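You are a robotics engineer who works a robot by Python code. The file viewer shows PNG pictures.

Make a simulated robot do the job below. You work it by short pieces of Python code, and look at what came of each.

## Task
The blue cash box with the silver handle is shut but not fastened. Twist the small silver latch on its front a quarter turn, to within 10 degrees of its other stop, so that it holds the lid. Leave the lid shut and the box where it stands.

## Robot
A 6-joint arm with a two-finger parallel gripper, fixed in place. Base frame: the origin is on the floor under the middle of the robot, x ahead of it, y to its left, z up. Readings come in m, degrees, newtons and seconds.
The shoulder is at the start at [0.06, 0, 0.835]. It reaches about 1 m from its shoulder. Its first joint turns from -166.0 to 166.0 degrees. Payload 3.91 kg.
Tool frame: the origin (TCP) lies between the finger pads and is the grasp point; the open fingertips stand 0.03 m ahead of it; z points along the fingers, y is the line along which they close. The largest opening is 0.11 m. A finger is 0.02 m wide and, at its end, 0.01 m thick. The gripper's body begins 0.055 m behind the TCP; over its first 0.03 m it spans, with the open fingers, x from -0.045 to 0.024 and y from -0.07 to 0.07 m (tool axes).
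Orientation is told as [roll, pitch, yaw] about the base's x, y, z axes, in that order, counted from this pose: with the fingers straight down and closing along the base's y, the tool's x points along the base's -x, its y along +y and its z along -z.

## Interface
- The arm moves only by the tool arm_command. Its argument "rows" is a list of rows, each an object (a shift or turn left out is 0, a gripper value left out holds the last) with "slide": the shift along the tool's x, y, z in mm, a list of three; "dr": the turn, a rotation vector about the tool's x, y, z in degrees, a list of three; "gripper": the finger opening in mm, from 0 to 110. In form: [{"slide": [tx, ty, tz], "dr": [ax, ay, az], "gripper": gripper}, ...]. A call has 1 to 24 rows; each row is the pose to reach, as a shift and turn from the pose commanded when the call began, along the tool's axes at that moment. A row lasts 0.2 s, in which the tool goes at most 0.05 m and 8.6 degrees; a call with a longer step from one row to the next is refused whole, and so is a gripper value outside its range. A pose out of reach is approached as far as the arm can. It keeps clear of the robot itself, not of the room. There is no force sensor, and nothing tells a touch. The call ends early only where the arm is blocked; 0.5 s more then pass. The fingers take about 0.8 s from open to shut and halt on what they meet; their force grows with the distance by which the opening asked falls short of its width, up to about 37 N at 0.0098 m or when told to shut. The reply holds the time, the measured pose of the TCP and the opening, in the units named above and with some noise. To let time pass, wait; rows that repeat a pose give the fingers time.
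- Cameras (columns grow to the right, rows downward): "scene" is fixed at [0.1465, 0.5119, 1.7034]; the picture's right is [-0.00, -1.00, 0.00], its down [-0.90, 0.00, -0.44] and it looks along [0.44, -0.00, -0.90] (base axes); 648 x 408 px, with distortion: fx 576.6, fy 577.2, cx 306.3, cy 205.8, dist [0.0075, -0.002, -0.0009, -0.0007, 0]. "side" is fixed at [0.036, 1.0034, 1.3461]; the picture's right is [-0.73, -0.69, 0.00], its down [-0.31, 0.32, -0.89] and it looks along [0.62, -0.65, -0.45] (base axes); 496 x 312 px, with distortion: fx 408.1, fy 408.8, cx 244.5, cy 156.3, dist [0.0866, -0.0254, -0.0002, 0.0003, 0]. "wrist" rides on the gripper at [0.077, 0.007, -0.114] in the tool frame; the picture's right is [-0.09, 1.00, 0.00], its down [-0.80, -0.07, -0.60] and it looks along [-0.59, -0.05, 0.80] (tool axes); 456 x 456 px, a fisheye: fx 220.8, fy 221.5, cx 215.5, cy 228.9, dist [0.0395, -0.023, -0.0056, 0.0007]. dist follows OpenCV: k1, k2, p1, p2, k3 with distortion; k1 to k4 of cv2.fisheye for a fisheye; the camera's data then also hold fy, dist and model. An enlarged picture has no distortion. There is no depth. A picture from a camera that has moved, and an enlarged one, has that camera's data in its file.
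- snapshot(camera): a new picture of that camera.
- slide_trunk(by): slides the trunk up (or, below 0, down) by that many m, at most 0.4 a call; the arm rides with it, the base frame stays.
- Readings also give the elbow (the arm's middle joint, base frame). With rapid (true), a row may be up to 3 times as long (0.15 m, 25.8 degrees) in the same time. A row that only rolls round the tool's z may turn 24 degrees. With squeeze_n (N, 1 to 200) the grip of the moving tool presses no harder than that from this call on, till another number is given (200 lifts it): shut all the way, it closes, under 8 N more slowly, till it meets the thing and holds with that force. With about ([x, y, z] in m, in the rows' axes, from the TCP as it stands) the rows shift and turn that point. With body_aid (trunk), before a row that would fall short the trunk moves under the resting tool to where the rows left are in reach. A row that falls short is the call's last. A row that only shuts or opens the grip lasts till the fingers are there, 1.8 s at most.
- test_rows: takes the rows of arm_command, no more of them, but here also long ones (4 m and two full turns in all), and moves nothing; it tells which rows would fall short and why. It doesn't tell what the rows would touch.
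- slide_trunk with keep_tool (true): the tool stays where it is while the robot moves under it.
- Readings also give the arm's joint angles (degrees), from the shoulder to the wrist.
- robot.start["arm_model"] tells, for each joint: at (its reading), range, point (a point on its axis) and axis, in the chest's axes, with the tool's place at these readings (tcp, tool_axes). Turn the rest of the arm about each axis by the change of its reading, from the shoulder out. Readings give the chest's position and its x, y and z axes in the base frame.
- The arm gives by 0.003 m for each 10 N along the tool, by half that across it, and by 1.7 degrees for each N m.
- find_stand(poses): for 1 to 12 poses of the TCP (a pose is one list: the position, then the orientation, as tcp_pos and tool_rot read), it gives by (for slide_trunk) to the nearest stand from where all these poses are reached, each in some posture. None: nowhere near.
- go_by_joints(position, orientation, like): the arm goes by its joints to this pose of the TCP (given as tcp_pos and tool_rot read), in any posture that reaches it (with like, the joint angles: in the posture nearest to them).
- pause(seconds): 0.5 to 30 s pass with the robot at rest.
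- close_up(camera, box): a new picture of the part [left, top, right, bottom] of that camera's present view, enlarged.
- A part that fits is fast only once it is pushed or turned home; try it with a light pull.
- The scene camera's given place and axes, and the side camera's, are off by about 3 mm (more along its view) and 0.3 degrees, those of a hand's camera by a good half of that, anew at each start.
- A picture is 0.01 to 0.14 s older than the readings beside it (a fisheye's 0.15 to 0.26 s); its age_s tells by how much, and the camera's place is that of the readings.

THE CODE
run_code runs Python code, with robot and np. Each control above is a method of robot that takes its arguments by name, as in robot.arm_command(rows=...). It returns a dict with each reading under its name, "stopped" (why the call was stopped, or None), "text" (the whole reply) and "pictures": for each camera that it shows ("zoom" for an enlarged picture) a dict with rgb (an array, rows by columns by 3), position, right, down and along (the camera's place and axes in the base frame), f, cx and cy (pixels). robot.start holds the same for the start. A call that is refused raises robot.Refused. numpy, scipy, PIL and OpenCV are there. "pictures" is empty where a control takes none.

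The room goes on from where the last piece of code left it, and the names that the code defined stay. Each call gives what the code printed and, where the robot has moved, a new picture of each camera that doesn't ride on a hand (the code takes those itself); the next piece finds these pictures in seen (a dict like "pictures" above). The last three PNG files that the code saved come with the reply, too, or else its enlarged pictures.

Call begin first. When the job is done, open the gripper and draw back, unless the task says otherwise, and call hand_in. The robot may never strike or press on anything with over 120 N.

Request:
begin()

```text
The code runs in /workdir/runs/start0.
time: 0.0
tcp_pos: [0.5147, 0.2936, 1.1201]
tool_rot: [-0.1, 0.1, 0.0]
opening: 0.1097
joint angles: [-39.7, 32.3, 0.0, 33.4, 0.0, 114.2, 39.7]
elbow: [0.2052, 0.1154, 1.2277]
trunk travel left (down, up): [-0.25, 0.29]
chest position: [0.0004, 0.0008, 0.8352]
chest axes: [[1.0, 0.0, -0.0009], [0.0, 1.0, -0.0011], [0.0009, 0.0011, 1.0]]
at 0 s; pictures: scene, side
```

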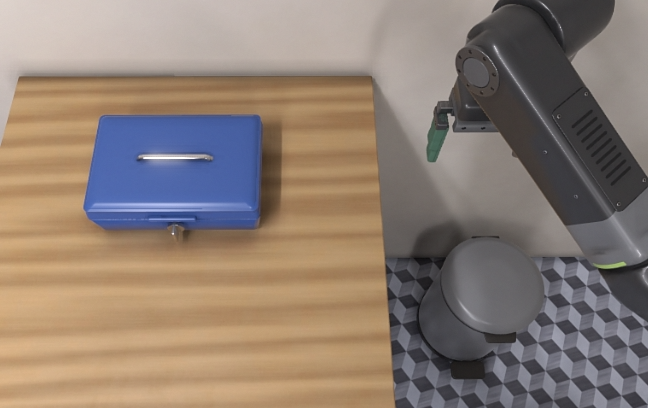

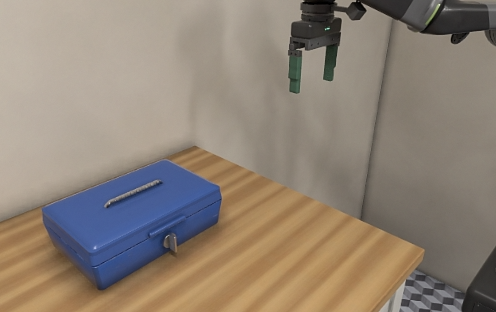

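```python
print(robot.start.keys())
print(robot.start['arm_model'])
for k,v in robot.start['pictures'].items():
    print(k,{a:b for a,b in v.items() if a!='rgb'})
from PIL import Image
z1=robot.close_up(camera='scene',box=[140,195,215,255])
z2=robot.close_up(camera='side',box=[140,210,205,265])
print(z1['text'],z2['text'])
w=robot.snapshot(camera='wrist')
print(w['text'])
Image.fromarray(z1['pictures']['zoom']['rgb']).save('a.png')
Image.fromarray(z2['pictures']['zoom']['rgb']).save('b.png')
Image.fromarray(w['pictures']['wrist']['rgb']).save('c.png')
for z in (z1,z2):
    print({a:b for a,b in z['pictures']['zoom'].items() if a!='rgb'}, z['pictures']['zoom']['rgb'].shape)
print({a:b for a,b in w['pictures']['wrist'].items() if a!='rgb'})
```

```text
dict_keys(['stopped', 'text', 'time', 'tcp_pos', 'tool_rot', 'opening', 'joint angles', 'elbow', 'trunk travel left (down, up)', 'chest position', 'chest axes', 'pictures', 'arm_model'])
{'at': [-39.69, 32.35, 0.0, 33.44, 0.0, 114.22, 39.69], 'range': [[-164.0, 164.0], [-84.0, 118.0], [0.0, 0.0], [2.0, 152.0], [-164.0, 164.0], [-115.0, 115.0], [-172.0, 172.0]], 'point': [[0.0594, -0.0007, -0.1798], [0.0593, -0.0009, 0.0002], [0.1123, 0.0431, 0.1092], [0.2034, 0.1186, 0.3905], [0.3001, 0.1988, 0.3923], [0.5134, 0.2912, 0.493], [0.5134, 0.2913, 0.423]], 'axis': [[0.0009, 0.0011, -1.0], [-0.6386, 0.7695, 0.0003], [0.0, 0.0, 0.0], [-0.6386, 0.7695, 0.0003], [0.7015, 0.582, 0.4114], [-0.6386, 0.7695, 0.0002], [0.0009, 0.001, -1.0]], 'slides': [False, False, False, False, False, False, False], 'tcp': [0.5135, 0.2914, 0.288], 'tool_axes': [[-1.0, 0.0, -0.0009], [0.0, 1.0, 0.001], [0.0009, 0.001, -1.0]]}
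scene {'position': array([0.1465, 0.5119, 1.7034]), 'right': array([-0.0042, -1.    ,  0.    ]), 'down': array([-0.8972,  0.0038, -0.4416]), 'along': array([ 0.4416, -0.0019, -0.8972]), 'f': 576.6, 'cx': 306.3, 'cy': 205.8, 'fy': 577.2, 'dist': array([ 0.0075, -0.002 , -0.0009, -0.0007,  0.    ]), 'model': 'radial', 'age_s': 0.023}
wrist {'position': array([0.4385, 0.3   , 1.2354]), 'right': array([ 8.790e-02,  9.961e-01, -7.000e-04]), 'down': array([ 0.8017, -0.0704,  0.5936]), 'along': array([ 0.5912, -0.0527, -0.8048]), 'f': 220.8, 'cx': 215.5, 'cy': 228.9, 'fy': 221.5, 'dist': array([ 0.0395, -0.023 , -0.0056,  0.0007]), 'model': 'fisheye', 'age_s': 0.194}
side {'position': array([0.036 , 1.0034, 1.3461]), 'right': array([-0.7255, -0.6882,  0.    ]), 'down': array([-0.3071,  0.3238, -0.8949]), 'along': array([ 0.6159, -0.6493, -0.4463]), 'f': 408.1, 'cx': 244.5, 'cy': 156.3, 'fy': 408.8, 'dist': array([ 0.0866, -0.0254, -0.0002,  0.0003,  0.    ]), 'model': 'radial', 'age_s': 0.019}
6.86 times; it has an f, cx and cy of its own 5.71 times; it has an f, cx and cy of its own
taken
{'position': array([0.1465, 0.5119, 1.7034]), 'right': array([-0.0042, -1.    ,  0.    ]), 'down': array([-0.8972,  0.0038, -0.4416]), 'along': array([ 0.4416, -0.0019, -0.8972]), 'f': 3955.8, 'cx': 1206.6, 'cy': 73.6, 'age_s': 0.023} (411, 648, 3)
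{'position': array([0.036 , 1.0034, 1.3461]), 'right': array([-0.7255, -0.6882,  0.    ]), 'down': array([-0.3071,  0.3238, -0.8949]), 'along': array([ 0.6159, -0.6493, -0.4463]), 'f': 2331.5, 'cx': 656.5, 'cy': -304.5, 'age_s': 0.019} (312, 496, 3)
{'position': array([0.4385, 0.3   , 1.2354]), 'right': array([ 8.790e-02,  9.961e-01, -7.000e-04]), 'down': array([ 0.8017, -0.0704,  0.5936]), 'along': array([ 0.5912, -0.0527, -0.8048]), 'f': 220.8, 'cx': 215.5, 'cy': 228.9, 'fy': 221.5, 'dist': array([ 0.0395, -0.023 , -0.0056,  0.0007]), 'model': 'fisheye', 'age_s': 0.194}
at 0 s; pictures: a.png, b.png, c.png
```

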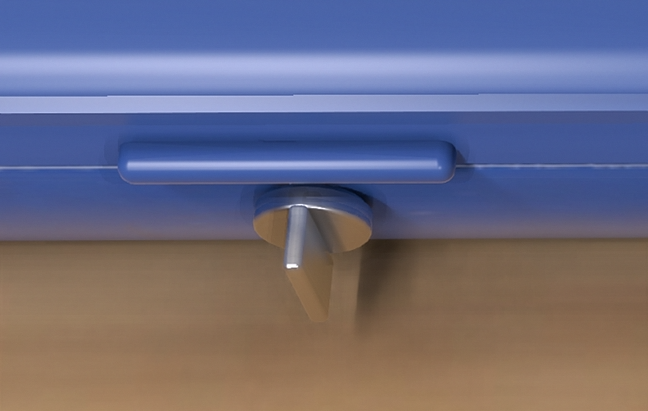

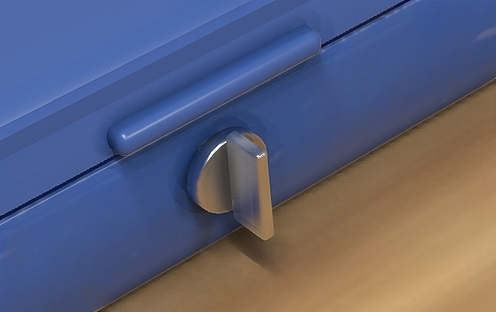

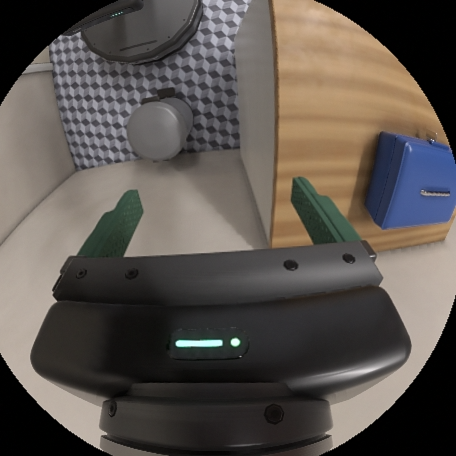

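```python
import cv2
from scipy.spatial.transform import Rotation as Rot
def ray(p,u,v):
    if 'dist' in p and p.get('model')=='fisheye':
        K=np.array([[p['f'],0,p['cx']],[0,p['fy'],p['cy']],[0,0,1.]])
        x,y=cv2.fisheye.undistortPoints(np.array([[[u,v]]],float),K,np.array(p['dist'],float))[0,0]
    elif 'dist' in p:
        K=np.array([[p['f'],0,p['cx']],[0,p['fy'],p['cy']],[0,0,1.]])
        x,y=cv2.undistortPoints(np.array([[[u,v]]],float),K,np.array(p['dist'],float))[0,0]
    else:
        x=(u-p['cx'])/p['f'];y=(v-p['cy'])/p['f']
    d=x*np.array(p['right'])+y*np.array(p['down'])+np.array(p['along'])
    return np.array(p['position']),d/np.linalg.norm(d)
def tri(*rs):
    A=np.zeros((3,3));b=np.zeros(3)
    for o,d in rs:
        M=np.eye(3)-np.outer(d,d);A+=M;b+=M@o
    X=np.linalg.solve(A,b)
    return X,[round(float(np.linalg.norm(np.cross(X-o,d))),4) for o,d in rs]
def proj(p,X):
    X=np.atleast_2d(X)-np.array(p['position'])
    c=np.stack([X@p['right'],X@p['down'],X@p['along']],1)
    if 'dist' in p:
        K=np.array([[p['f'],0,p['cx']],[0,p['fy'],p['cy']],[0,0,1.]])
        if p['model']=='fisheye':
            return cv2.fisheye.projectPoints(c[None],np.zeros(3),np.zeros(3),K,np.array(p['dist'],float))[0][0]
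        return cv2.projectPoints(c,np.zeros(3),np.zeros(3),K,np.array(p['dist'],float))[0][:,0]
    return np.stack([p['f']*c[:,0]/c[:,2]+p['cx'],p['f']*c[:,1]/c[:,2]+p['cy']],1)
np.set_printoptions(precision=4,suppress=True)
Z1=z1['pictures']['zoom'];Z2=z2['pictures']['zoom']
for n,a,b in [('top outer',(292,266),(261,155)),('bot outer',(318,320),(268,238)),('top inner',(298,207),(233,135)),('lip L',(122,160),(114,138)),('lip R',(452,160),(316,36)),('disc c',(312,222),(228,175))]:
    print(n,tri(ray(Z1,*a),ray(Z2,*b)))
S=robot.start['pictures']['scene'];D=robot.start['pictures']['side']
for n,a,b in [('table corner',(372,76),(196,146)),('handle L',(138,157),(105,205)),('handle R',(213,157),(160,182)),('box FL bot',(104,228),(101,289)),('box FR bot',(258,227),(219,223)),('lid BL',(101,116),(43,208)),('lid BR',(259,116),(165,160))]:
    print(n,tri(ray(S,*a),ray(D,*b)))
z3=robot.close_up(camera='scene',box=[70,100,280,250])
z4=robot.close_up(camera='side',box=[30,145,240,300])
Image.fromarray(z3['pictures']['zoom']['rgb']).save('a.png')
Image.fromarray(z4['pictures']['zoom']['rgb']).save('b.png')
```

```text
top outer (array([0.4752, 0.701 , 0.9441]), [0.001, 0.001])
bot outer (array([0.4751, 0.7013, 0.9154]), [0.001, 0.001])
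top inner (array([0.4885, 0.7008, 0.9442]), [0.0013, 0.0013])
lip L (array([0.4931, 0.7349, 0.9592]), [0.0007, 0.0007])
lip R (array([0.4927, 0.6664, 0.9582]), [0.0013, 0.0013])
disc c (array([0.492 , 0.7014, 0.9286]), [0.0013, 0.0013])
table corner (array([0.7927, 0.3927, 0.897 ]), [0.003, 0.003])
handle L (array([0.5808, 0.7541, 0.9823]), [0.0005, 0.0005])
handle R (array([0.5834, 0.6463, 0.9778]), [0.0002, 0.0002])
box FL bot (array([0.5037, 0.8167, 0.902 ]), [0.001, 0.001])
box FR bot (array([0.5047, 0.5827, 0.8961]), [0.0034, 0.0034])
lid BL (array([0.6564, 0.8204, 0.9755]), [0.0016, 0.0016])
lid BR (array([0.6584, 0.5814, 0.9721]), [0.0012, 0.0012])
at 0 s; pictures: a.png, b.png
```

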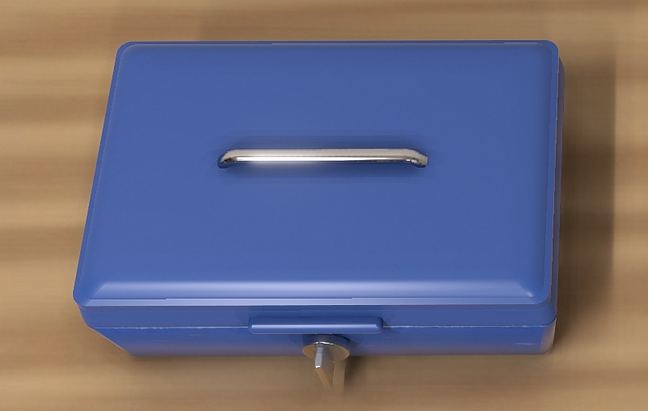

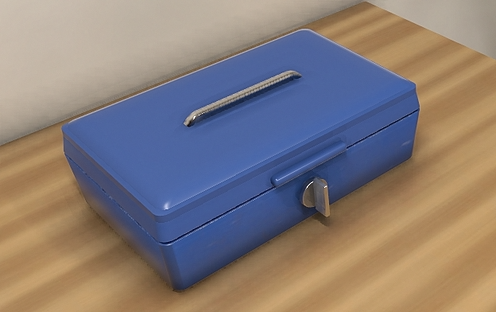

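```python
R0=np.diag([-1.,1,-1])
def R_of(e): return Rot.from_euler('xyz',e,degrees=True).as_matrix()@R0
def e_of(R): return Rot.from_matrix(R@R0).as_euler('xyz',degrees=True)
def Rx(a): return Rot.from_euler('x',a,degrees=True).as_matrix()
def Ry(a): return Rot.from_euler('y',a,degrees=True).as_matrix()
def Rz(a): return Rot.from_euler('z',a,degrees=True).as_matrix()
C=np.array([0.478,0.701,0.929])
def pose(tilt,th,back=0.022):
    R=Rx(th)@Ry(-tilt)@R0
    return [float(x) for x in list(C-back*R[:,2])+list(e_of(R))]
for tilt in (20,30,45,60):
    for ths in ([0],[0,20,50],[0,-10],[0,-25],[0,-45]):
        r=robot.find_stand(poses=[pose(tilt,t) for t in ths])
        print(tilt,ths,r['text'])
def onz(p,u,v,z):
    o,d=ray(p,u,v);return o+d*(z-o[2])/d[2]
print(onz(D,424,249,0.897),onz(S,394,407,0.897),onz(S,20,76,0.897))
z4=robot.close_up(camera='side',box=[260,0,400,100])
Image.fromarray(z4['pictures']['zoom']['rgb']).save('b.png')
```

```text
20 [0] by: None
20 [0, 20, 50] by: None
20 [0, -10] by: None
20 [0, -25] by: None
20 [0, -45] by: None
30 [0] by: None
30 [0, 20, 50] by: None
30 [0, -10] by: None
30 [0, -25] by: None
30 [0, -45] by: None
45 [0] by: 0.2
45 [0, 20, 50] by: 0.2
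45 [0, -10] by: None
45 [0, -25] by: None
45 [0, -45] by: None
60 [0] by: 0.2
60 [0, 20, 50] by: 0.2
60 [0, -10] by: None
60 [0, -25] by: None
60 [0, -45] by: None
[0.1992 0.3951 0.897 ] [0.2448 0.3947 0.897 ] [0.7976 1.0089 0.897 ]
at 0 s; pictures: scene, side, b.png
```

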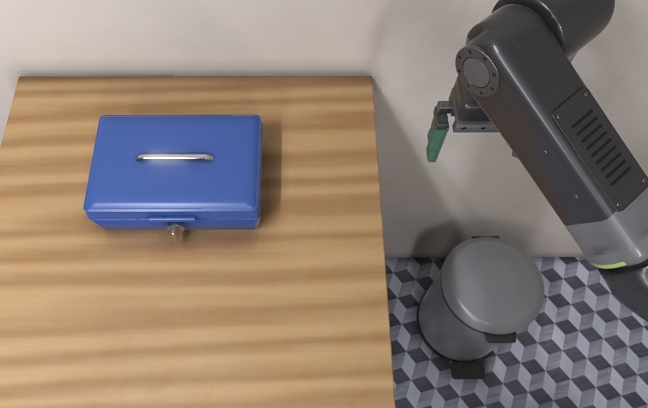

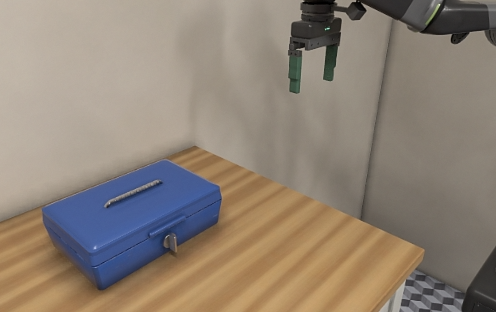

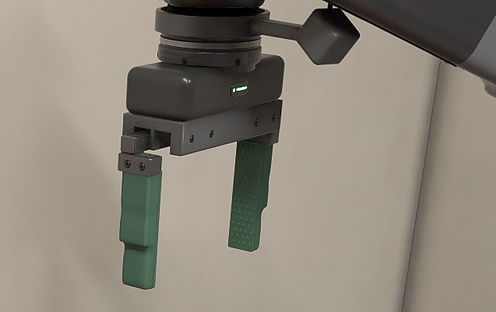

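```python
AM=robot.start['arm_model']
q0=np.array(AM['at']);PT=np.array(AM['point']);AX=np.array(AM['axis']);RG=np.array(AM['range'])
T0=np.array(AM['tcp']);TA=np.array(AM['tool_axes']).T
def fk(q,h=0.8352):
    R=np.eye(3);t=np.zeros(3);pts=[]
    for i in range(7):
        pts.append(R@PT[i]+t+[0,0,h])
        if i==2: continue
        Ri=Rot.from_rotvec(AX[i]/np.linalg.norm(AX[i])*np.radians(q[i]-q0[i])).as_matrix()
        t=R@(PT[i]-Ri@PT[i])+t;R=R@Ri
    return R@T0+t+[0,0,h],R@TA,np.array(pts)
from scipy.optimize import least_squares
idx=[0,1,3,4,5,6]
def ik(p,R,h,qi):
    def f(x):
        q=np.zeros(7);q[idx]=x
        P,Q,_=fk(q,h)
        return np.r_[(P-p)*1000,Rot.from_matrix(Q@R.T).as_rotvec()*300]
    s=least_squares(f,np.clip(np.array(qi,float)[idx],RG[idx,0]+.1,RG[idx,1]-.1),bounds=(RG[idx,0],RG[idx,1]))
    q=np.zeros(7);q[idx]=s.x
    return q,np.linalg.norm(s.fun)
print(fk(q0)[0], np.linalg.norm(PT[5]-PT[3]),np.linalg.norm(PT[3]-PT[1]))
for h in (0.95,1.035,1.1):
  for tilt in (40,45,50,60,70):
    q=np.array([-70,60,0,60,60,60,40.])
    for th in (-30,-10,0,25,50):
        ps=pose(tilt,th,0.024)
        q,e=ik(np.array(ps[:3]),R_of(ps[3:]),h,q)
        P,Q,pts=fk(q,h)
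        print(h,tilt,th,np.round(q,0),round(e,1),'elbow',pts[3].round(2),'wrist',pts[5].round(3))
```

```text
[0.5135 0.2914 1.1232] 0.3693196582907549 0.43287313383946574
0.95 40 -30 [-74.  84.   0.   2. -49. 100.  55.] 44.4 elbow [0.17 0.41 1.05] wrist [0.311 0.739 1.075]
0.95 40 -10 [-73.  81.   0.   2. -41.  92.  66.] 3.3 elbow [0.18 0.4  1.07] wrist [0.329 0.728 1.101]
0.95 40 0 [-73.  72.   0.  22. -39.  76.  79.] 0.0 elbow [0.18 0.37 1.13] wrist [0.331 0.701 1.104]
0.95 40 25 [-70.  59.   0.  50. -46.  44. 106.] 0.0 elbow [0.17 0.32 1.21] wrist [0.331 0.627 1.088]
0.95 40 50 [-64.  55.   0.  69. -99.  19. 172.] 1.6 elbow [0.2  0.29 1.24] wrist [0.331 0.568 1.043]
0.95 45 -30 [-75.  85.   0.   2. -53.  98.  55.] 33.7 elbow [0.17 0.41 1.04] wrist [0.302 0.744 1.065]
0.95 45 -10 [-74.  79.   0.   9. -46.  87.  70.] 0.0 elbow [0.17 0.4  1.08] wrist [0.316 0.729 1.089]
0.95 45 0 [-73.  71.   0.  26. -45.  73.  83.] 0.0 elbow [0.17 0.37 1.14] wrist [0.316 0.701 1.091]
0.95 45 25 [-71.  60.   0.  52. -55.  44. 115.] 0.0 elbow [0.17 0.33 1.21] wrist [0.316 0.633 1.076]
0.95 45 50 [-65.  57.   0.  68. -98.  25. 172.] 4.6 elbow [0.2  0.3  1.23] wrist [0.317 0.58  1.037]
0.95 50 -30 [-75.  86.   0.   2. -56.  96.  55.] 23.0 elbow [0.17 0.41 1.03] wrist [0.293 0.749 1.053]
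0.95 50 -10 [-75.  77.   0.  17. -51.  82.  76.] 0.0 elbow [0.17 0.39 1.1 ] wrist [0.303 0.727 1.074]
0.95 50 0 [-74.  70.   0.  30. -51.  71.  88.] 0.0 elbow [0.17 0.37 1.14] wrist [0.303 0.701 1.076]
0.95 50 25 [-72.  61.   0.  53. -63.  46. 122.] 0.0 elbow [0.17 0.33 1.2 ] wrist [0.303 0.639 1.062]
0.95 50 50 [-67.  58.   0.  67. -98.  31. 172.] 7.0 elbow [0.19 0.31 1.22] wrist [0.304 0.593 1.029]
0.95 60 -30 [-76.  88.   0.   2. -64.  92.  57.] 2.0 elbow [0.16 0.41 1.02] wrist [0.279 0.756 1.028]
0.95 60 -10 [-75.  75.   0.  28. -62.  76.  85.] 0.0 elbow [0.16 0.39 1.11] wrist [0.28  0.721 1.042]
0.95 60 0 [-75.  71.   0.  37. -64.  69.  98.] 0.0 elbow [0.16 0.37 1.14] wrist [0.28  0.701 1.044]
0.95 60 25 [-73.  64.   0.  53. -76.  52. 133.] 0.0 elbow [0.17 0.35 1.19] wrist [0.28  0.653 1.033]
0.95 60 50 [-70.  62.   0.  63. -97.  44. 172.] 10.0 elbow [0.18 0.33 1.2 ] wrist [0.281 0.621 1.01 ]
0.95 70 -30 [-76.  81.   0.  23. -74.  82.  71.] 0.0 elbow [0.16 0.4  1.07] wrist [0.263 0.74  0.997]
0.95 70 -10 [-75.  74.   0.  35. -74.  74.  95.] 0.0 elbow [0.16 0.39 1.12] wrist [0.263 0.715 1.006]
0.95 70 0 [-75.  72.   0.  41. -76.  69. 107.] 0.0 elbow [0.16 0.38 1.13] wrist [0.263 0.701 1.007]
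0.95 70 25 [-74.  67.   0.  52. -85.  60. 140.] 0.0 elbow [0.17 0.36 1.16] wrist [0.263 0.668 1.   ]
0.95 70 50 [-72.  66.   0.  57. -96.  55. 172.] 9.8 elbow [0.17 0.35 1.17] wrist [0.264 0.649 0.985]
1.035 40 -30 [-74.  89.   0.   2. -48.  96.  59.] 36.9 elbow [0.18 0.41 1.09] wrist [0.315 0.747 1.08 ]
1.035 40 -10 [-73.  83.   0.  11. -41.  83.  74.] 0.0 elbow [0.18 0.4  1.14] wrist [0.331 0.732 1.102]
1.035 40 0 [-73.  75.   0.  28. -41.  69.  85.] 0.0 elbow [0.18 0.38 1.19] wrist [0.331 0.701 1.104]
1.035 40 25 [-70.  65.   0.  55. -55.  37. 118.] 0.0 elbow [0.19 0.34 1.26] wrist [0.331 0.627 1.088]
1.035 40 50 [-64.  63.   0.  66. -98.  20. 172.] 26.9 elbow [0.22 0.32 1.28] wrist [0.337 0.586 1.062]
1.035 45 -30 [-75.  90.   0.   2. -52.  95.  60.] 27.2 elbow [0.17 0.41 1.08] wrist [0.305 0.751 1.069]
1.035 45 -10 [-74.  81.   0.  18. -47.  79.  78.] 0.0 elbow [0.17 0.4  1.15] wrist [0.316 0.729 1.089]
1.035 45 0 [-73.  75.   0.  32. -48.  67.  90.] 0.0 elbow [0.17 0.38 1.2 ] wrist [0.316 0.701 1.091]
1.035 45 25 [-70.  66.   0.  56. -64.  39. 126.] 0.0 elbow [0.18 0.35 1.26] wrist [0.316 0.633 1.076]
1.035 45 50 [-66.  64.   0.  65. -97.  26. 172.] 29.5 elbow [0.21 0.33 1.27] wrist [0.322 0.599 1.054]
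1.035 50 -30 [-75.  92.   0.   2. -56.  93.  60.] 17.5 elbow [0.17 0.42 1.07] wrist [0.296 0.755 1.056]
1.035 50 -10 [-74.  80.   0.  23. -52.  76.  83.] 0.0 elbow [0.17 0.4  1.16] wrist [0.303 0.727 1.074]
1.035 50 0 [-74.  75.   0.  35. -54.  65.  96.] 0.0 elbow [0.17 0.39 1.2 ] wrist [0.303 0.701 1.076]
1.035 50 25 [-71.  67.   0.  56. -72.  42. 133.] 0.0 elbow [0.18 0.35 1.25] wrist [0.303 0.639 1.062]
1.035 50 50 [-67.  66.   0.  63. -97.  32. 172.] 31.5 elbow [0.2  0.34 1.26] wrist [0.308 0.612 1.045]
1.035 60 -30 [-76.  93.   0.   5. -64.  89.  64.] 0.0 elbow [0.16 0.42 1.07] wrist [0.28  0.758 1.028]
1.035 60 -10 [-75.  80.   0.  31. -64.  72.  93.] 0.0 elbow [0.17 0.4  1.16] wrist [0.28  0.721 1.042]
1.035 60 0 [-75.  76.   0.  39. -67.  65. 106.] 0.0 elbow [0.17 0.39 1.19] wrist [0.28  0.701 1.044]
1.035 60 25 [-72.  70.   0.  55. -82.  50. 143.] 0.0 elbow [0.18 0.37 1.23] wrist [0.28  0.653 1.033]
1.035 60 50 [-70.  70.   0.  58. -95.  45. 172.] 33.2 elbow [0.19 0.36 1.23] wrist [0.285 0.64  1.023]
1.035 70 -30 [-76.  87.   0.  24. -75.  81.  77.] 0.0 elbow [0.16 0.41 1.11] wrist [0.263 0.74  0.997]
1.035 70 -10 [-75.  81.   0.  36. -77.  72. 102.] 0.0 elbow [0.16 0.4  1.16] wrist [0.263 0.715 1.006]
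1.035 70 0 [-75.  78.   0.  41. -79.  67. 115.] 0.0 elbow [0.17 0.4  1.17] wrist [0.263 0.701 1.007]
1.035 70 25 [-73.  74.   0.  52. -90.  59. 148.] 0.0 elbow [0.18 0.38 1.2 ] wrist [0.263 0.668 1.   ]
1.035 70 50 [-72.  75.   0.  52. -95.  57. 172.] 31.0 elbow [0.18 0.38 1.2 ] wrist [0.267 0.667 0.996]
1.1 40 -30 [-74.  94.   0.   2. -47.  93.  62.] 36.0 elbow [0.18 0.42 1.12] wrist [0.316 0.748 1.083]
1.1 40 -10 [-73.  87.   0.  13. -42.  79.  78.] 0.0 elbow [0.18 0.41 1.17] wrist [0.331 0.732 1.102]
1.1 40 0 [-72.  79.   0.  30. -43.  64.  90.] 0.0 elbow [0.18 0.39 1.23] wrist [0.331 0.701 1.104]
1.1 40 25 [-69.  70.   0.  56. -63.  33. 127.] 0.0 elbow [0.2  0.36 1.29] wrist [0.331 0.627 1.088]
1.1 40 50 [-64.  69.   0.  62. -98.  20. 172.] 43.3 elbow [0.23 0.35 1.3 ] wrist [0.341 0.6   1.071]
1.1 45 -30 [-75.  95.   0.   2. -51.  92.  63.] 27.0 elbow [0.17 0.42 1.11] wrist [0.305 0.751 1.071]
1.1 45 -10 [-74.  86.   0.  19. -47.  75.  82.] 0.0 elbow [0.18 0.41 1.18] wrist [0.316 0.729 1.089]
1.1 45 0 [-73.  79.   0.  33. -50.  63.  95.] 0.0 elbow [0.18 0.39 1.23] wrist [0.316 0.701 1.091]
1.1 45 25 [-70.  71.   0.  56. -71.  36. 135.] 0.0 elbow [0.19 0.37 1.29] wrist [0.316 0.633 1.076]
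1.1 45 50 [-66.  71.   0.  61. -97.  27. 172.] 45.6 elbow [0.22 0.35 1.29] wrist [0.326 0.613 1.063]
1.1 50 -30 [-75.  96.   0.   2. -56.  90.  64.] 18.3 elbow [0.17 0.42 1.1 ] wrist [0.296 0.754 1.058]
1.1 50 -10 [-74.  85.   0.  23. -53.  73.  87.] 0.0 elbow [0.17 0.41 1.19] wrist [0.303 0.727 1.074]
1.1 50 0 [-74.  80.   0.  35. -56.  62. 101.] 0.0 elbow [0.18 0.4  1.23] wrist [0.303 0.701 1.076]
1.1 50 25 [-70.  73.   0.  56. -78.  40. 141.] 0.0 elbow [0.19 0.37 1.28] wrist [0.303 0.639 1.062]
1.1 50 50 [-67.  72.   0.  59. -96.  33. 172.] 47.0 elbow [0.21 0.36 1.28] wrist [0.312 0.626 1.053]
1.1 60 -30 [-76.  99.   0.   2. -64.  87.  67.] 1.5 elbow [0.16 0.42 1.09] wrist [0.279 0.757 1.028]
1.1 60 -10 [-75.  85.   0.  30. -66.  70.  97.] 0.0 elbow [0.17 0.41 1.19] wrist [0.28  0.721 1.042]
1.1 60 0 [-74.  82.   0.  38. -69.  63. 111.] 0.0 elbow [0.17 0.4  1.21] wrist [0.28  0.701 1.044]
1.1 60 25 [-72.  76.   0.  54. -87.  49. 149.] 0.0 elbow [0.19 0.38 1.25] wrist [0.28  0.653 1.033]
1.1 60 50 [-70.  77.   0.  53. -95.  46. 172.] 47.3 elbow [0.2  0.38 1.25] wrist [0.288 0.653 1.028]
1.1 70 -30 [-76.  93.   0.  20. -75.  80.  80.] 0.0 elbow [0.16 0.42 1.13] wrist [0.263 0.74  0.997]
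1.1 70 -10 [-75.  87.   0.  34. -78.  71. 106.] 0.0 elbow [0.17 0.41 1.18] wrist [0.263 0.715 1.006]
1.1 70 0 [-75.  84.   0.  39. -81.  67. 119.] 0.0 elbow [0.17 0.41 1.19] wrist [0.263 0.701 1.007]
1.1 70 25 [-73.  80.   0.  50. -92.  59. 153.] 0.0 elbow [0.18 0.4  1.22] wrist [0.263 0.668 1.   ]
1.1 70 50 [-72.  82.   0.  46. -95.  58. 172.] 42.8 elbow [0.19 0.4  1.21] wrist [0.269 0.68  0.997]
at 0 s; pictures: none, as the robot has not moved
```

```python
def meas(r): return np.array(r['tcp_pos']),R_of(r['tool_rot'])
def show(r): print({k:r[k] for k in ('stopped','time','tcp_pos','tool_rot','opening','joint angles','chest position') if k in r})
def rows_for(poses,base,grip=None):
    p0,Q0=base;rows=[]
    for p,Q in poses:
        row={'slide':[float(x) for x in Q0.T@(p-p0)*1000],'dr':[float(x) for x in Rot.from_matrix(Q0.T@Q).as_rotvec(degrees=True)]}
        if grip is not None: row['gripper']=grip
        rows.append(row)
    return rows
def interp(a,b,step=0.03,astep=5,n=None):
    rv=Rot.from_matrix(a[1].T@b[1]).as_rotvec()
    if n is None: n=max(1,int(np.ceil(max(np.linalg.norm(b[0]-a[0])/step,np.degrees(np.linalg.norm(rv))/astep))))
    return [(a[0]+(b[0]-a[0])*k/n,a[1]@Rot.from_rotvec(rv*k/n).as_matrix()) for k in range(1,n+1)]
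def follow(poses,grip=None,**kw):
    global CMD,LAST
    for i in range(0,len(poses),24):
        ch=poses[i:i+24]
        r=robot.arm_command(rows=rows_for(ch,CMD,grip),**kw);LAST=r
        if r['stopped']:
            print('STOPPED',r['text']);CMD=meas(r);return r
        CMD=ch[-1]
    p,Q=meas(r)
    print('err mm',((p-CMD[0])*1000).round(1),'deg',Rot.from_matrix(Q@CMD[1].T).as_rotvec(degrees=True).round(2),'open',r['opening'],'q',r['joint angles'],'h',r['chest position'][2])
    return r
def goto(p,Q,grip=None,step=0.03,astep=5,**kw):
    return follow(interp(CMD,(np.array(p,float),Q),step,astep),grip,**kw)
r=robot.slide_trunk(by=0.12);show(r)
CMD=meas(r)
Rg=Ry(-45)@R0
tgt=(np.array([0.39,0.68,1.07]),Rg)
ps=interp(CMD,tgt)
print(len(ps),robot.test_rows(rows=rows_for(ps,CMD))['text'])
```

```text
{'stopped': None, 'time': 2.0, 'tcp_pos': [0.5154, 0.2941, 1.241], 'tool_rot': [-0.1, 0.1, 0.0], 'opening': 0.1097, 'joint angles': [-39.7, 32.5, 0.0, 32.8, 0.0, 114.7, 39.7], 'chest position': [0.0021, 0.0017, 0.9526]}
15 every row is in reach
at 2 s; pictures: scene, side
```

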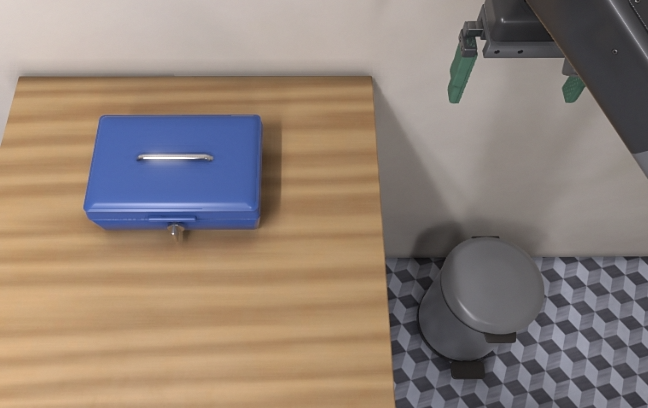

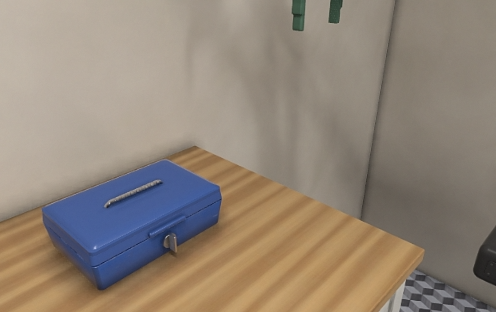

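```python
r=follow(ps,grip=40)
robot.pause(seconds=0.5)
w=robot.snapshot(camera='wrist');W1=w['pictures']['wrist']
print(proj(W1,C))
Image.fromarray(W1['rgb']).resize((912,912),Image.LANCZOS).save('c.png')
```

```text
err mm [-0.3 -0.5  0.5] deg [-0.07  0.1   0.13] open 0.0402 q [-78.5, 58.3, 0.0, 31.5, -44.3, 82.0, 81.6] h 0.9535
[[230.705 116.377]]
at 7 s; pictures: scene, side, c.png
```

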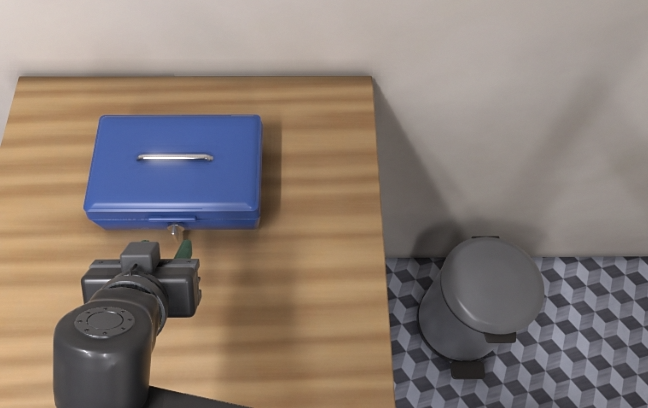

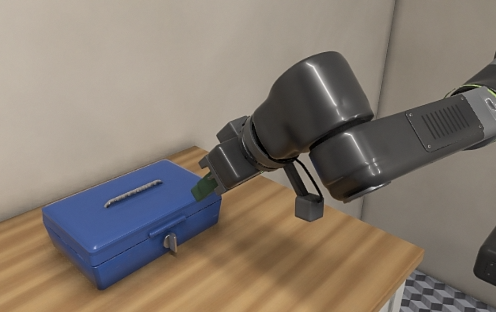

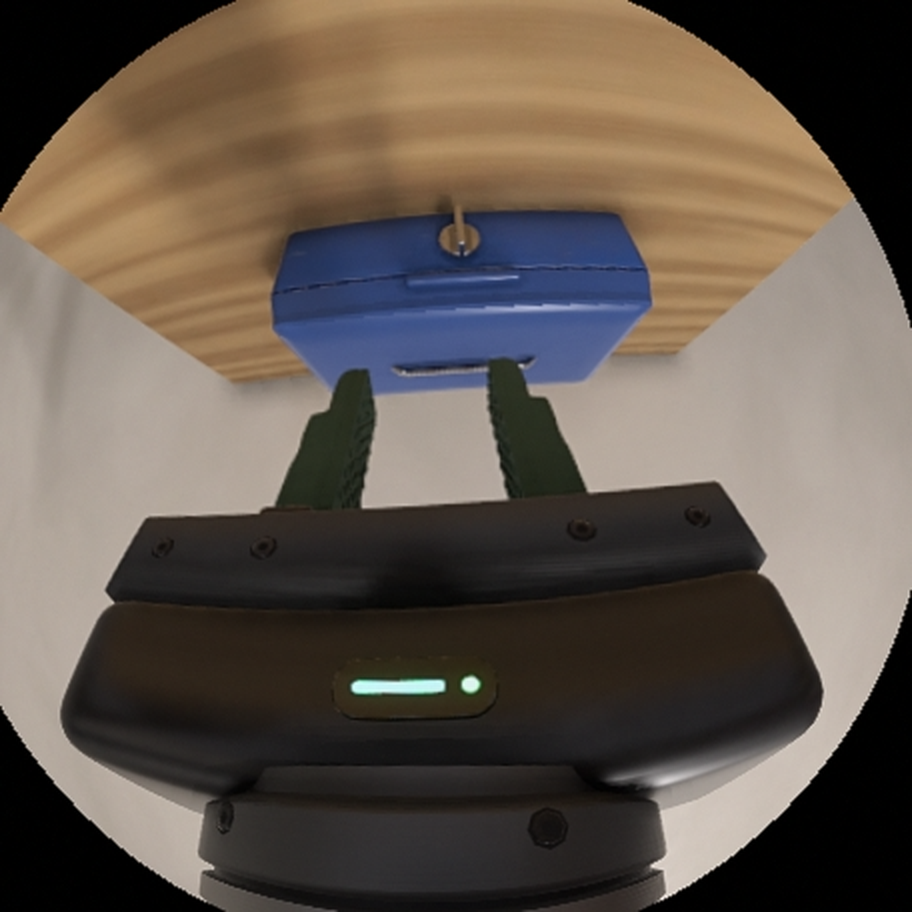

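```python
def wz(X,half=28,name='c.png',flip=True):
    w=robot.snapshot(camera='wrist')['pictures']['wrist']
    u,v=proj(w,X)[0]
    z=robot.close_up(camera='wrist',box=[int(u-half),int(v-half),int(u+half),int(v+half)])['pictures']['zoom']
    if name: Image.fromarray(z['rgb']).resize((z['rgb'].shape[1]*2,z['rgb'].shape[0]*2),Image.LANCZOS).save(name)
    return w,z
_,WZ1=wz(C,40,'a.png')
r=goto([0.425,0.701,0.98],Rg,step=0.015)
robot.pause(seconds=0.5)
W2,WZ2=wz(C,40,'b.png')
print(WZ2['rgb'].shape,{a:b for a,b in WZ2.items() if a!='rgb'})
Image.fromarray(W2['rgb']).resize((912,912),Image.LANCZOS).save('c.png')
```

```text
err mm [0.  0.6 1.5] deg [-0.07  0.1   0.13] open 0.0402 q [-76.1, 66.0, 0.0, 30.6, -45.1, 75.4, 84.8] h 0.9535
(456, 456, 3) {'position': array([0.2894, 0.7067, 1.0086]), 'right': array([0.06  , 0.9965, 0.0584]), 'down': array([ 0.148 , -0.0668,  0.9867]), 'along': array([ 0.9872, -0.0506, -0.1514]), 'f': 1162.7, 'cx': 225.1, 'cy': 539.1, 'age_s': 0.191}
at 9 s; pictures: scene, side, a.png, b.png, c.png
```

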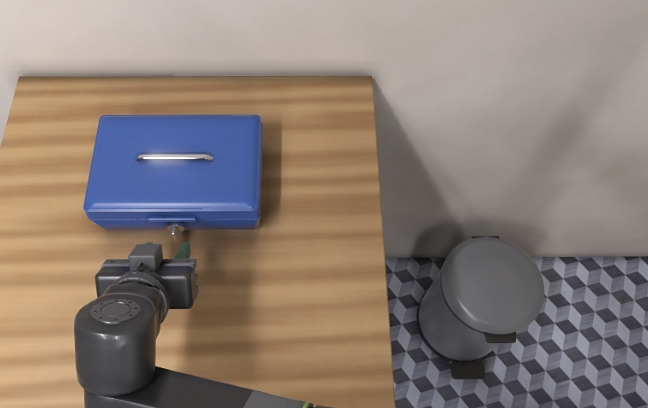

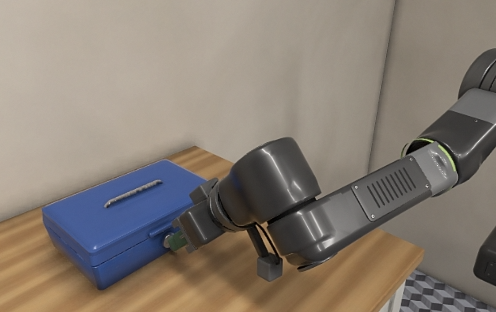

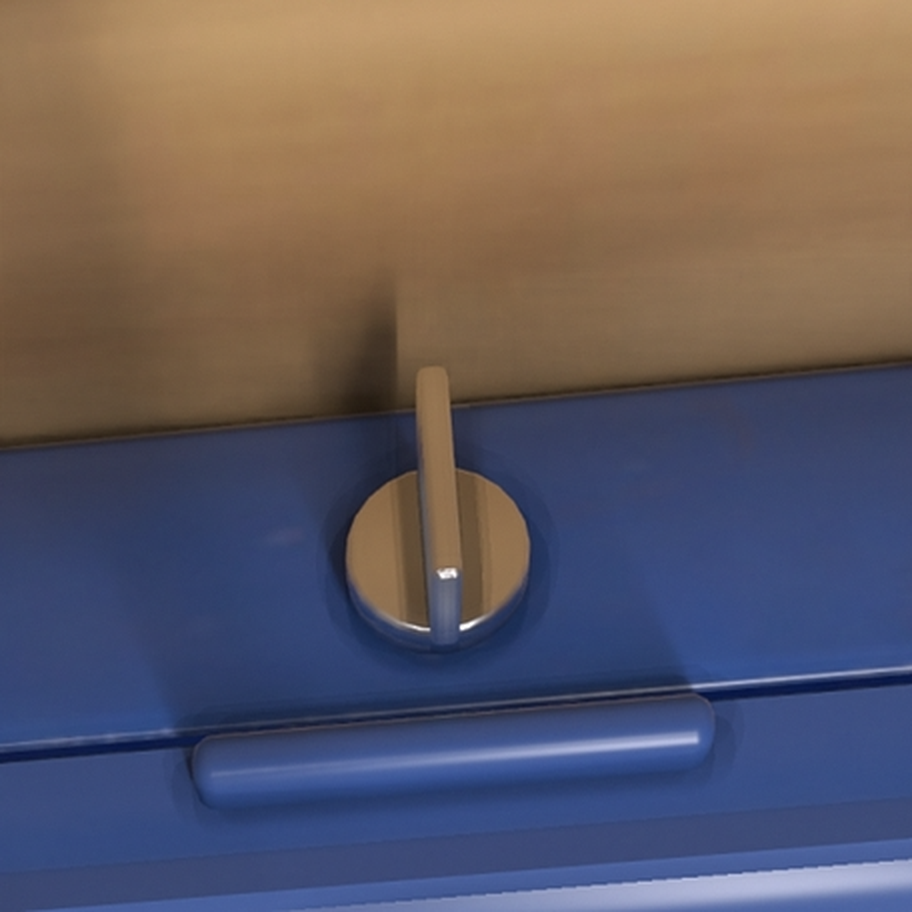

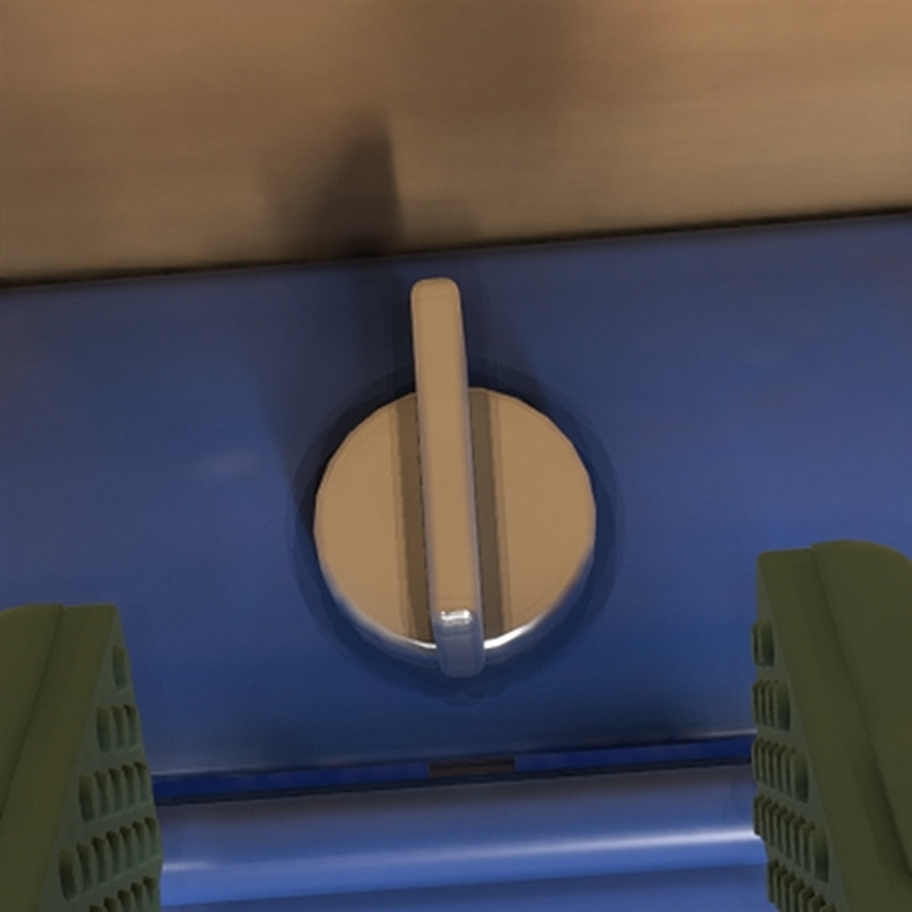

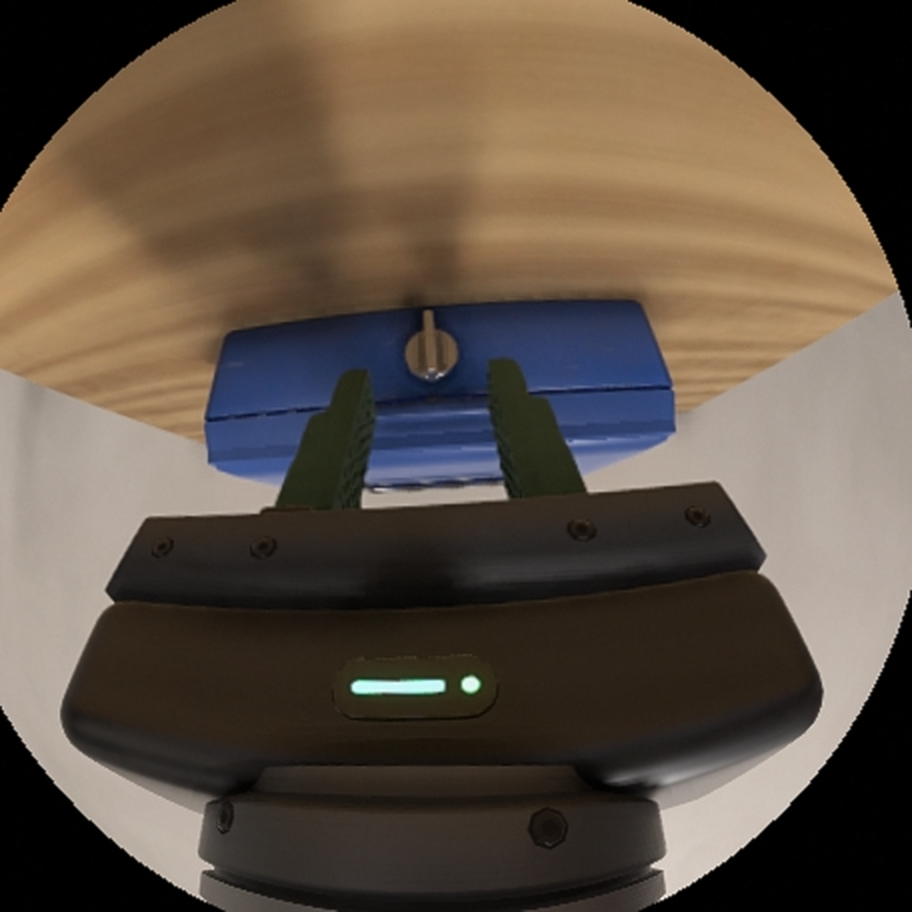

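```python
h=lambda u,v:(u/2-.25,v/2-.25)
for n,a,b,c,d in [('top outer',(447,572),(455,615),(292,266),(261,155)),('bot outer',(432,368),(435,280),(318,320),(268,238)),('top inner',(446,645),(461,675),(298,207),(233,135)),('disc',(438,550),(455,518),(312,222),(227,175))]:
    print(n,'wrist only',tri(ray(WZ1,*h(*a)),ray(WZ2,*h(*b))),'all',tri(ray(WZ1,*h(*a)),ray(WZ2,*h(*b)),ray(Z1,*c),ray(Z2,*d)))
print('box bottom',tri(ray(WZ1,*h(428,406)),ray(WZ2,*h(436,250))))
print('lip L',tri(ray(WZ1,*h(705,735)),ray(Z1,122,160),ray(Z2,114,138)))
print('lip R',tri(ray(WZ1,*h(205,775)),ray(Z1,452,160),ray(Z2,316,36)))
p,Q=meas(LAST)
def tolocal_plane(pic,u,v,p,Q,axis,val):
    o,d=ray(pic,u,v);o=Q.T@(o-p);d=Q.T@d
    return o+d*(val-o[axis])/d[axis]
print('finger corners (tool, z=.03)',tolocal_plane(WZ2,*h(116,604),p,Q,2,0.03),tolocal_plane(WZ2,*h(758,553),p,Q,2,0.03))
print('finger corners (tool, x=.01)',tolocal_plane(WZ2,*h(116,604),p,Q,0,0.01),tolocal_plane(WZ2,*h(758,553),p,Q,0,0.01))
# box front edge direction
o,d=ray(W2,*h(228,333));a=o+d*(0.897-o[2])/d[2]
o,d=ray(W2,*h(640,301));b=o+d*(0.897-o[2])/d[2]
print(a,b)
o,d=ray(WZ2,*h(0,288));a=o+d*(0.897-o[2])/d[2]
o,d=ray(WZ2,*h(911,212));b=o+d*(0.897-o[2])/d[2]
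print(a,b)
print(onz(Z1,0,168,0.953),onz(Z1,647,163,0.953))
z=robot.close_up(camera='side',box=[140,190,300,290])
Image.fromarray(z['pictures']['zoom']['rgb']).resize((992,624),Image.LANCZOS).save('b.png')
```

```text
top outer wrist only (array([0.4688, 0.7   , 0.9434]), [0.0, 0.0]) all (array([0.4759, 0.7004, 0.941 ]), [0.0023, 0.0006, 0.0023, 0.0016])
bot outer wrist only (array([0.4691, 0.7001, 0.9144]), [0.0, 0.0]) all (array([0.4758, 0.7006, 0.9116]), [0.0023, 0.001, 0.0026, 0.0018])
top inner wrist only (array([0.4827, 0.6999, 0.9438]), [0.0002, 0.0002]) all (array([0.4891, 0.7003, 0.9417]), [0.0018, 0.0008, 0.0023, 0.0012])
disc wrist only (array([0.484, 0.7  , 0.929]), [0.0, 0.0]) all (array([0.4929, 0.7007, 0.9254]), [0.0024, 0.0009, 0.0026, 0.0013])
box bottom (array([0.494 , 0.7001, 0.8986]), [0.0007, 0.0007])
lip L (array([0.4939, 0.7348, 0.9561]), [0.0025, 0.0018, 0.0018])
lip R (array([0.4934, 0.6662, 0.9555]), [0.0022, 0.0021, 0.0017])
finger corners (tool, z=.03) [ 0.0117 -0.0231  0.03  ] [0.0117 0.02   0.03  ]
finger corners (tool, x=.01) [ 0.01   -0.0239  0.0338] [0.01   0.0203 0.0337]
[0.498  0.5844 0.897 ] [0.4983 0.8161 0.897 ]
[0.4967 0.6572 0.897 ] [0.4969 0.7444 0.897 ]
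[0.4949 0.7626 0.953 ] [0.4955 0.6274 0.953 ]
at 9 s; pictures: b.png
```

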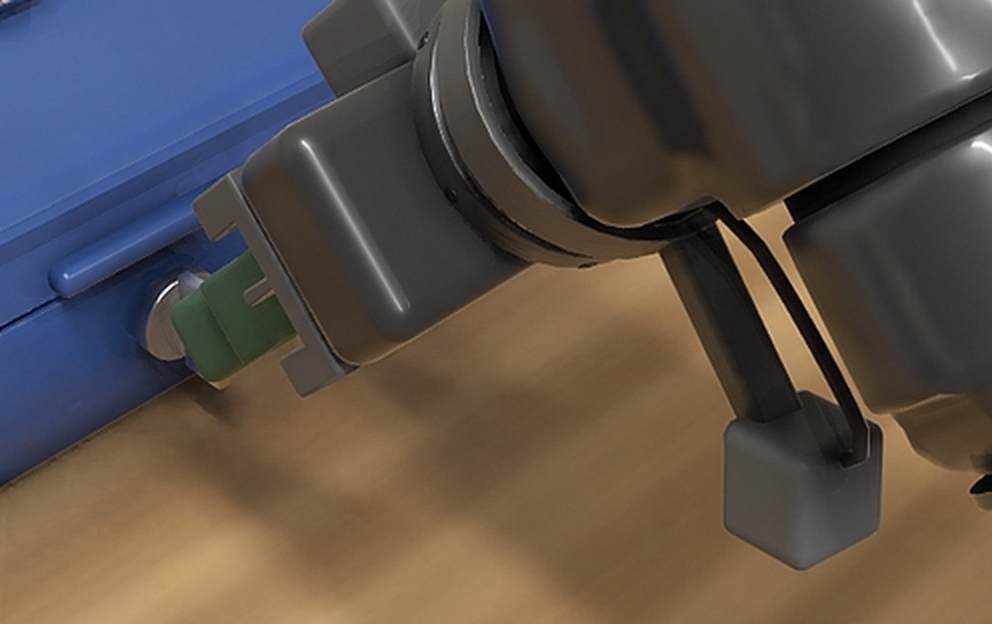

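```python
views=[]
for i,pp in enumerate([[0.42,0.60,0.965],[0.42,0.73,0.965],[0.435,0.701,0.945]]):
    r=goto(pp,Rg,step=0.015,grip=40)
    robot.pause(seconds=0.6)
    Wk,Zk=wz(C,36,'abc'[i]+'.png')
    views.append((Wk,Zk,CMD))
    print(Wk['position'],Zk['position'],Wk['along'],Zk['along'])
```

```text
err mm [-1.2 -0.5  1.7] deg [ 0.  -0.1  0.2] open 0.0402 q [-74.0, 51.4, 0.0, 62.8, -50.3, 62.0, 97.2] h 0.9535
[0.2842 0.6067 0.9937] [0.2842 0.6067 0.9937] [ 0.9873 -0.0504 -0.1511] [ 0.9873 -0.0504 -0.1511]
err mm [ 0.  -2.2  1. ] deg [-0.14  0.2   0.16] open 0.0402 q [-77.0, 72.5, 0.0, 19.3, -44.3, 79.5, 82.0] h 0.9535
[0.2851 0.7326 0.9936] [0.2851 0.7326 0.9936] [ 0.9873 -0.051  -0.1509] [ 0.9873 -0.051  -0.1509]
err mm [-0.6 -0.8  1.7] deg [-0.07 -0.    0.03] open 0.0402 q [-75.3, 67.8, 0.0, 32.5, -45.8, 72.3, 87.0] h 0.9535
[0.2995 0.7075 0.9742] [0.2995 0.7075 0.9742] [ 0.9869 -0.0509 -0.1528] [ 0.9869 -0.0509 -0.1528]
at 16 s; pictures: scene, side, a.png, b.png, c.png
```

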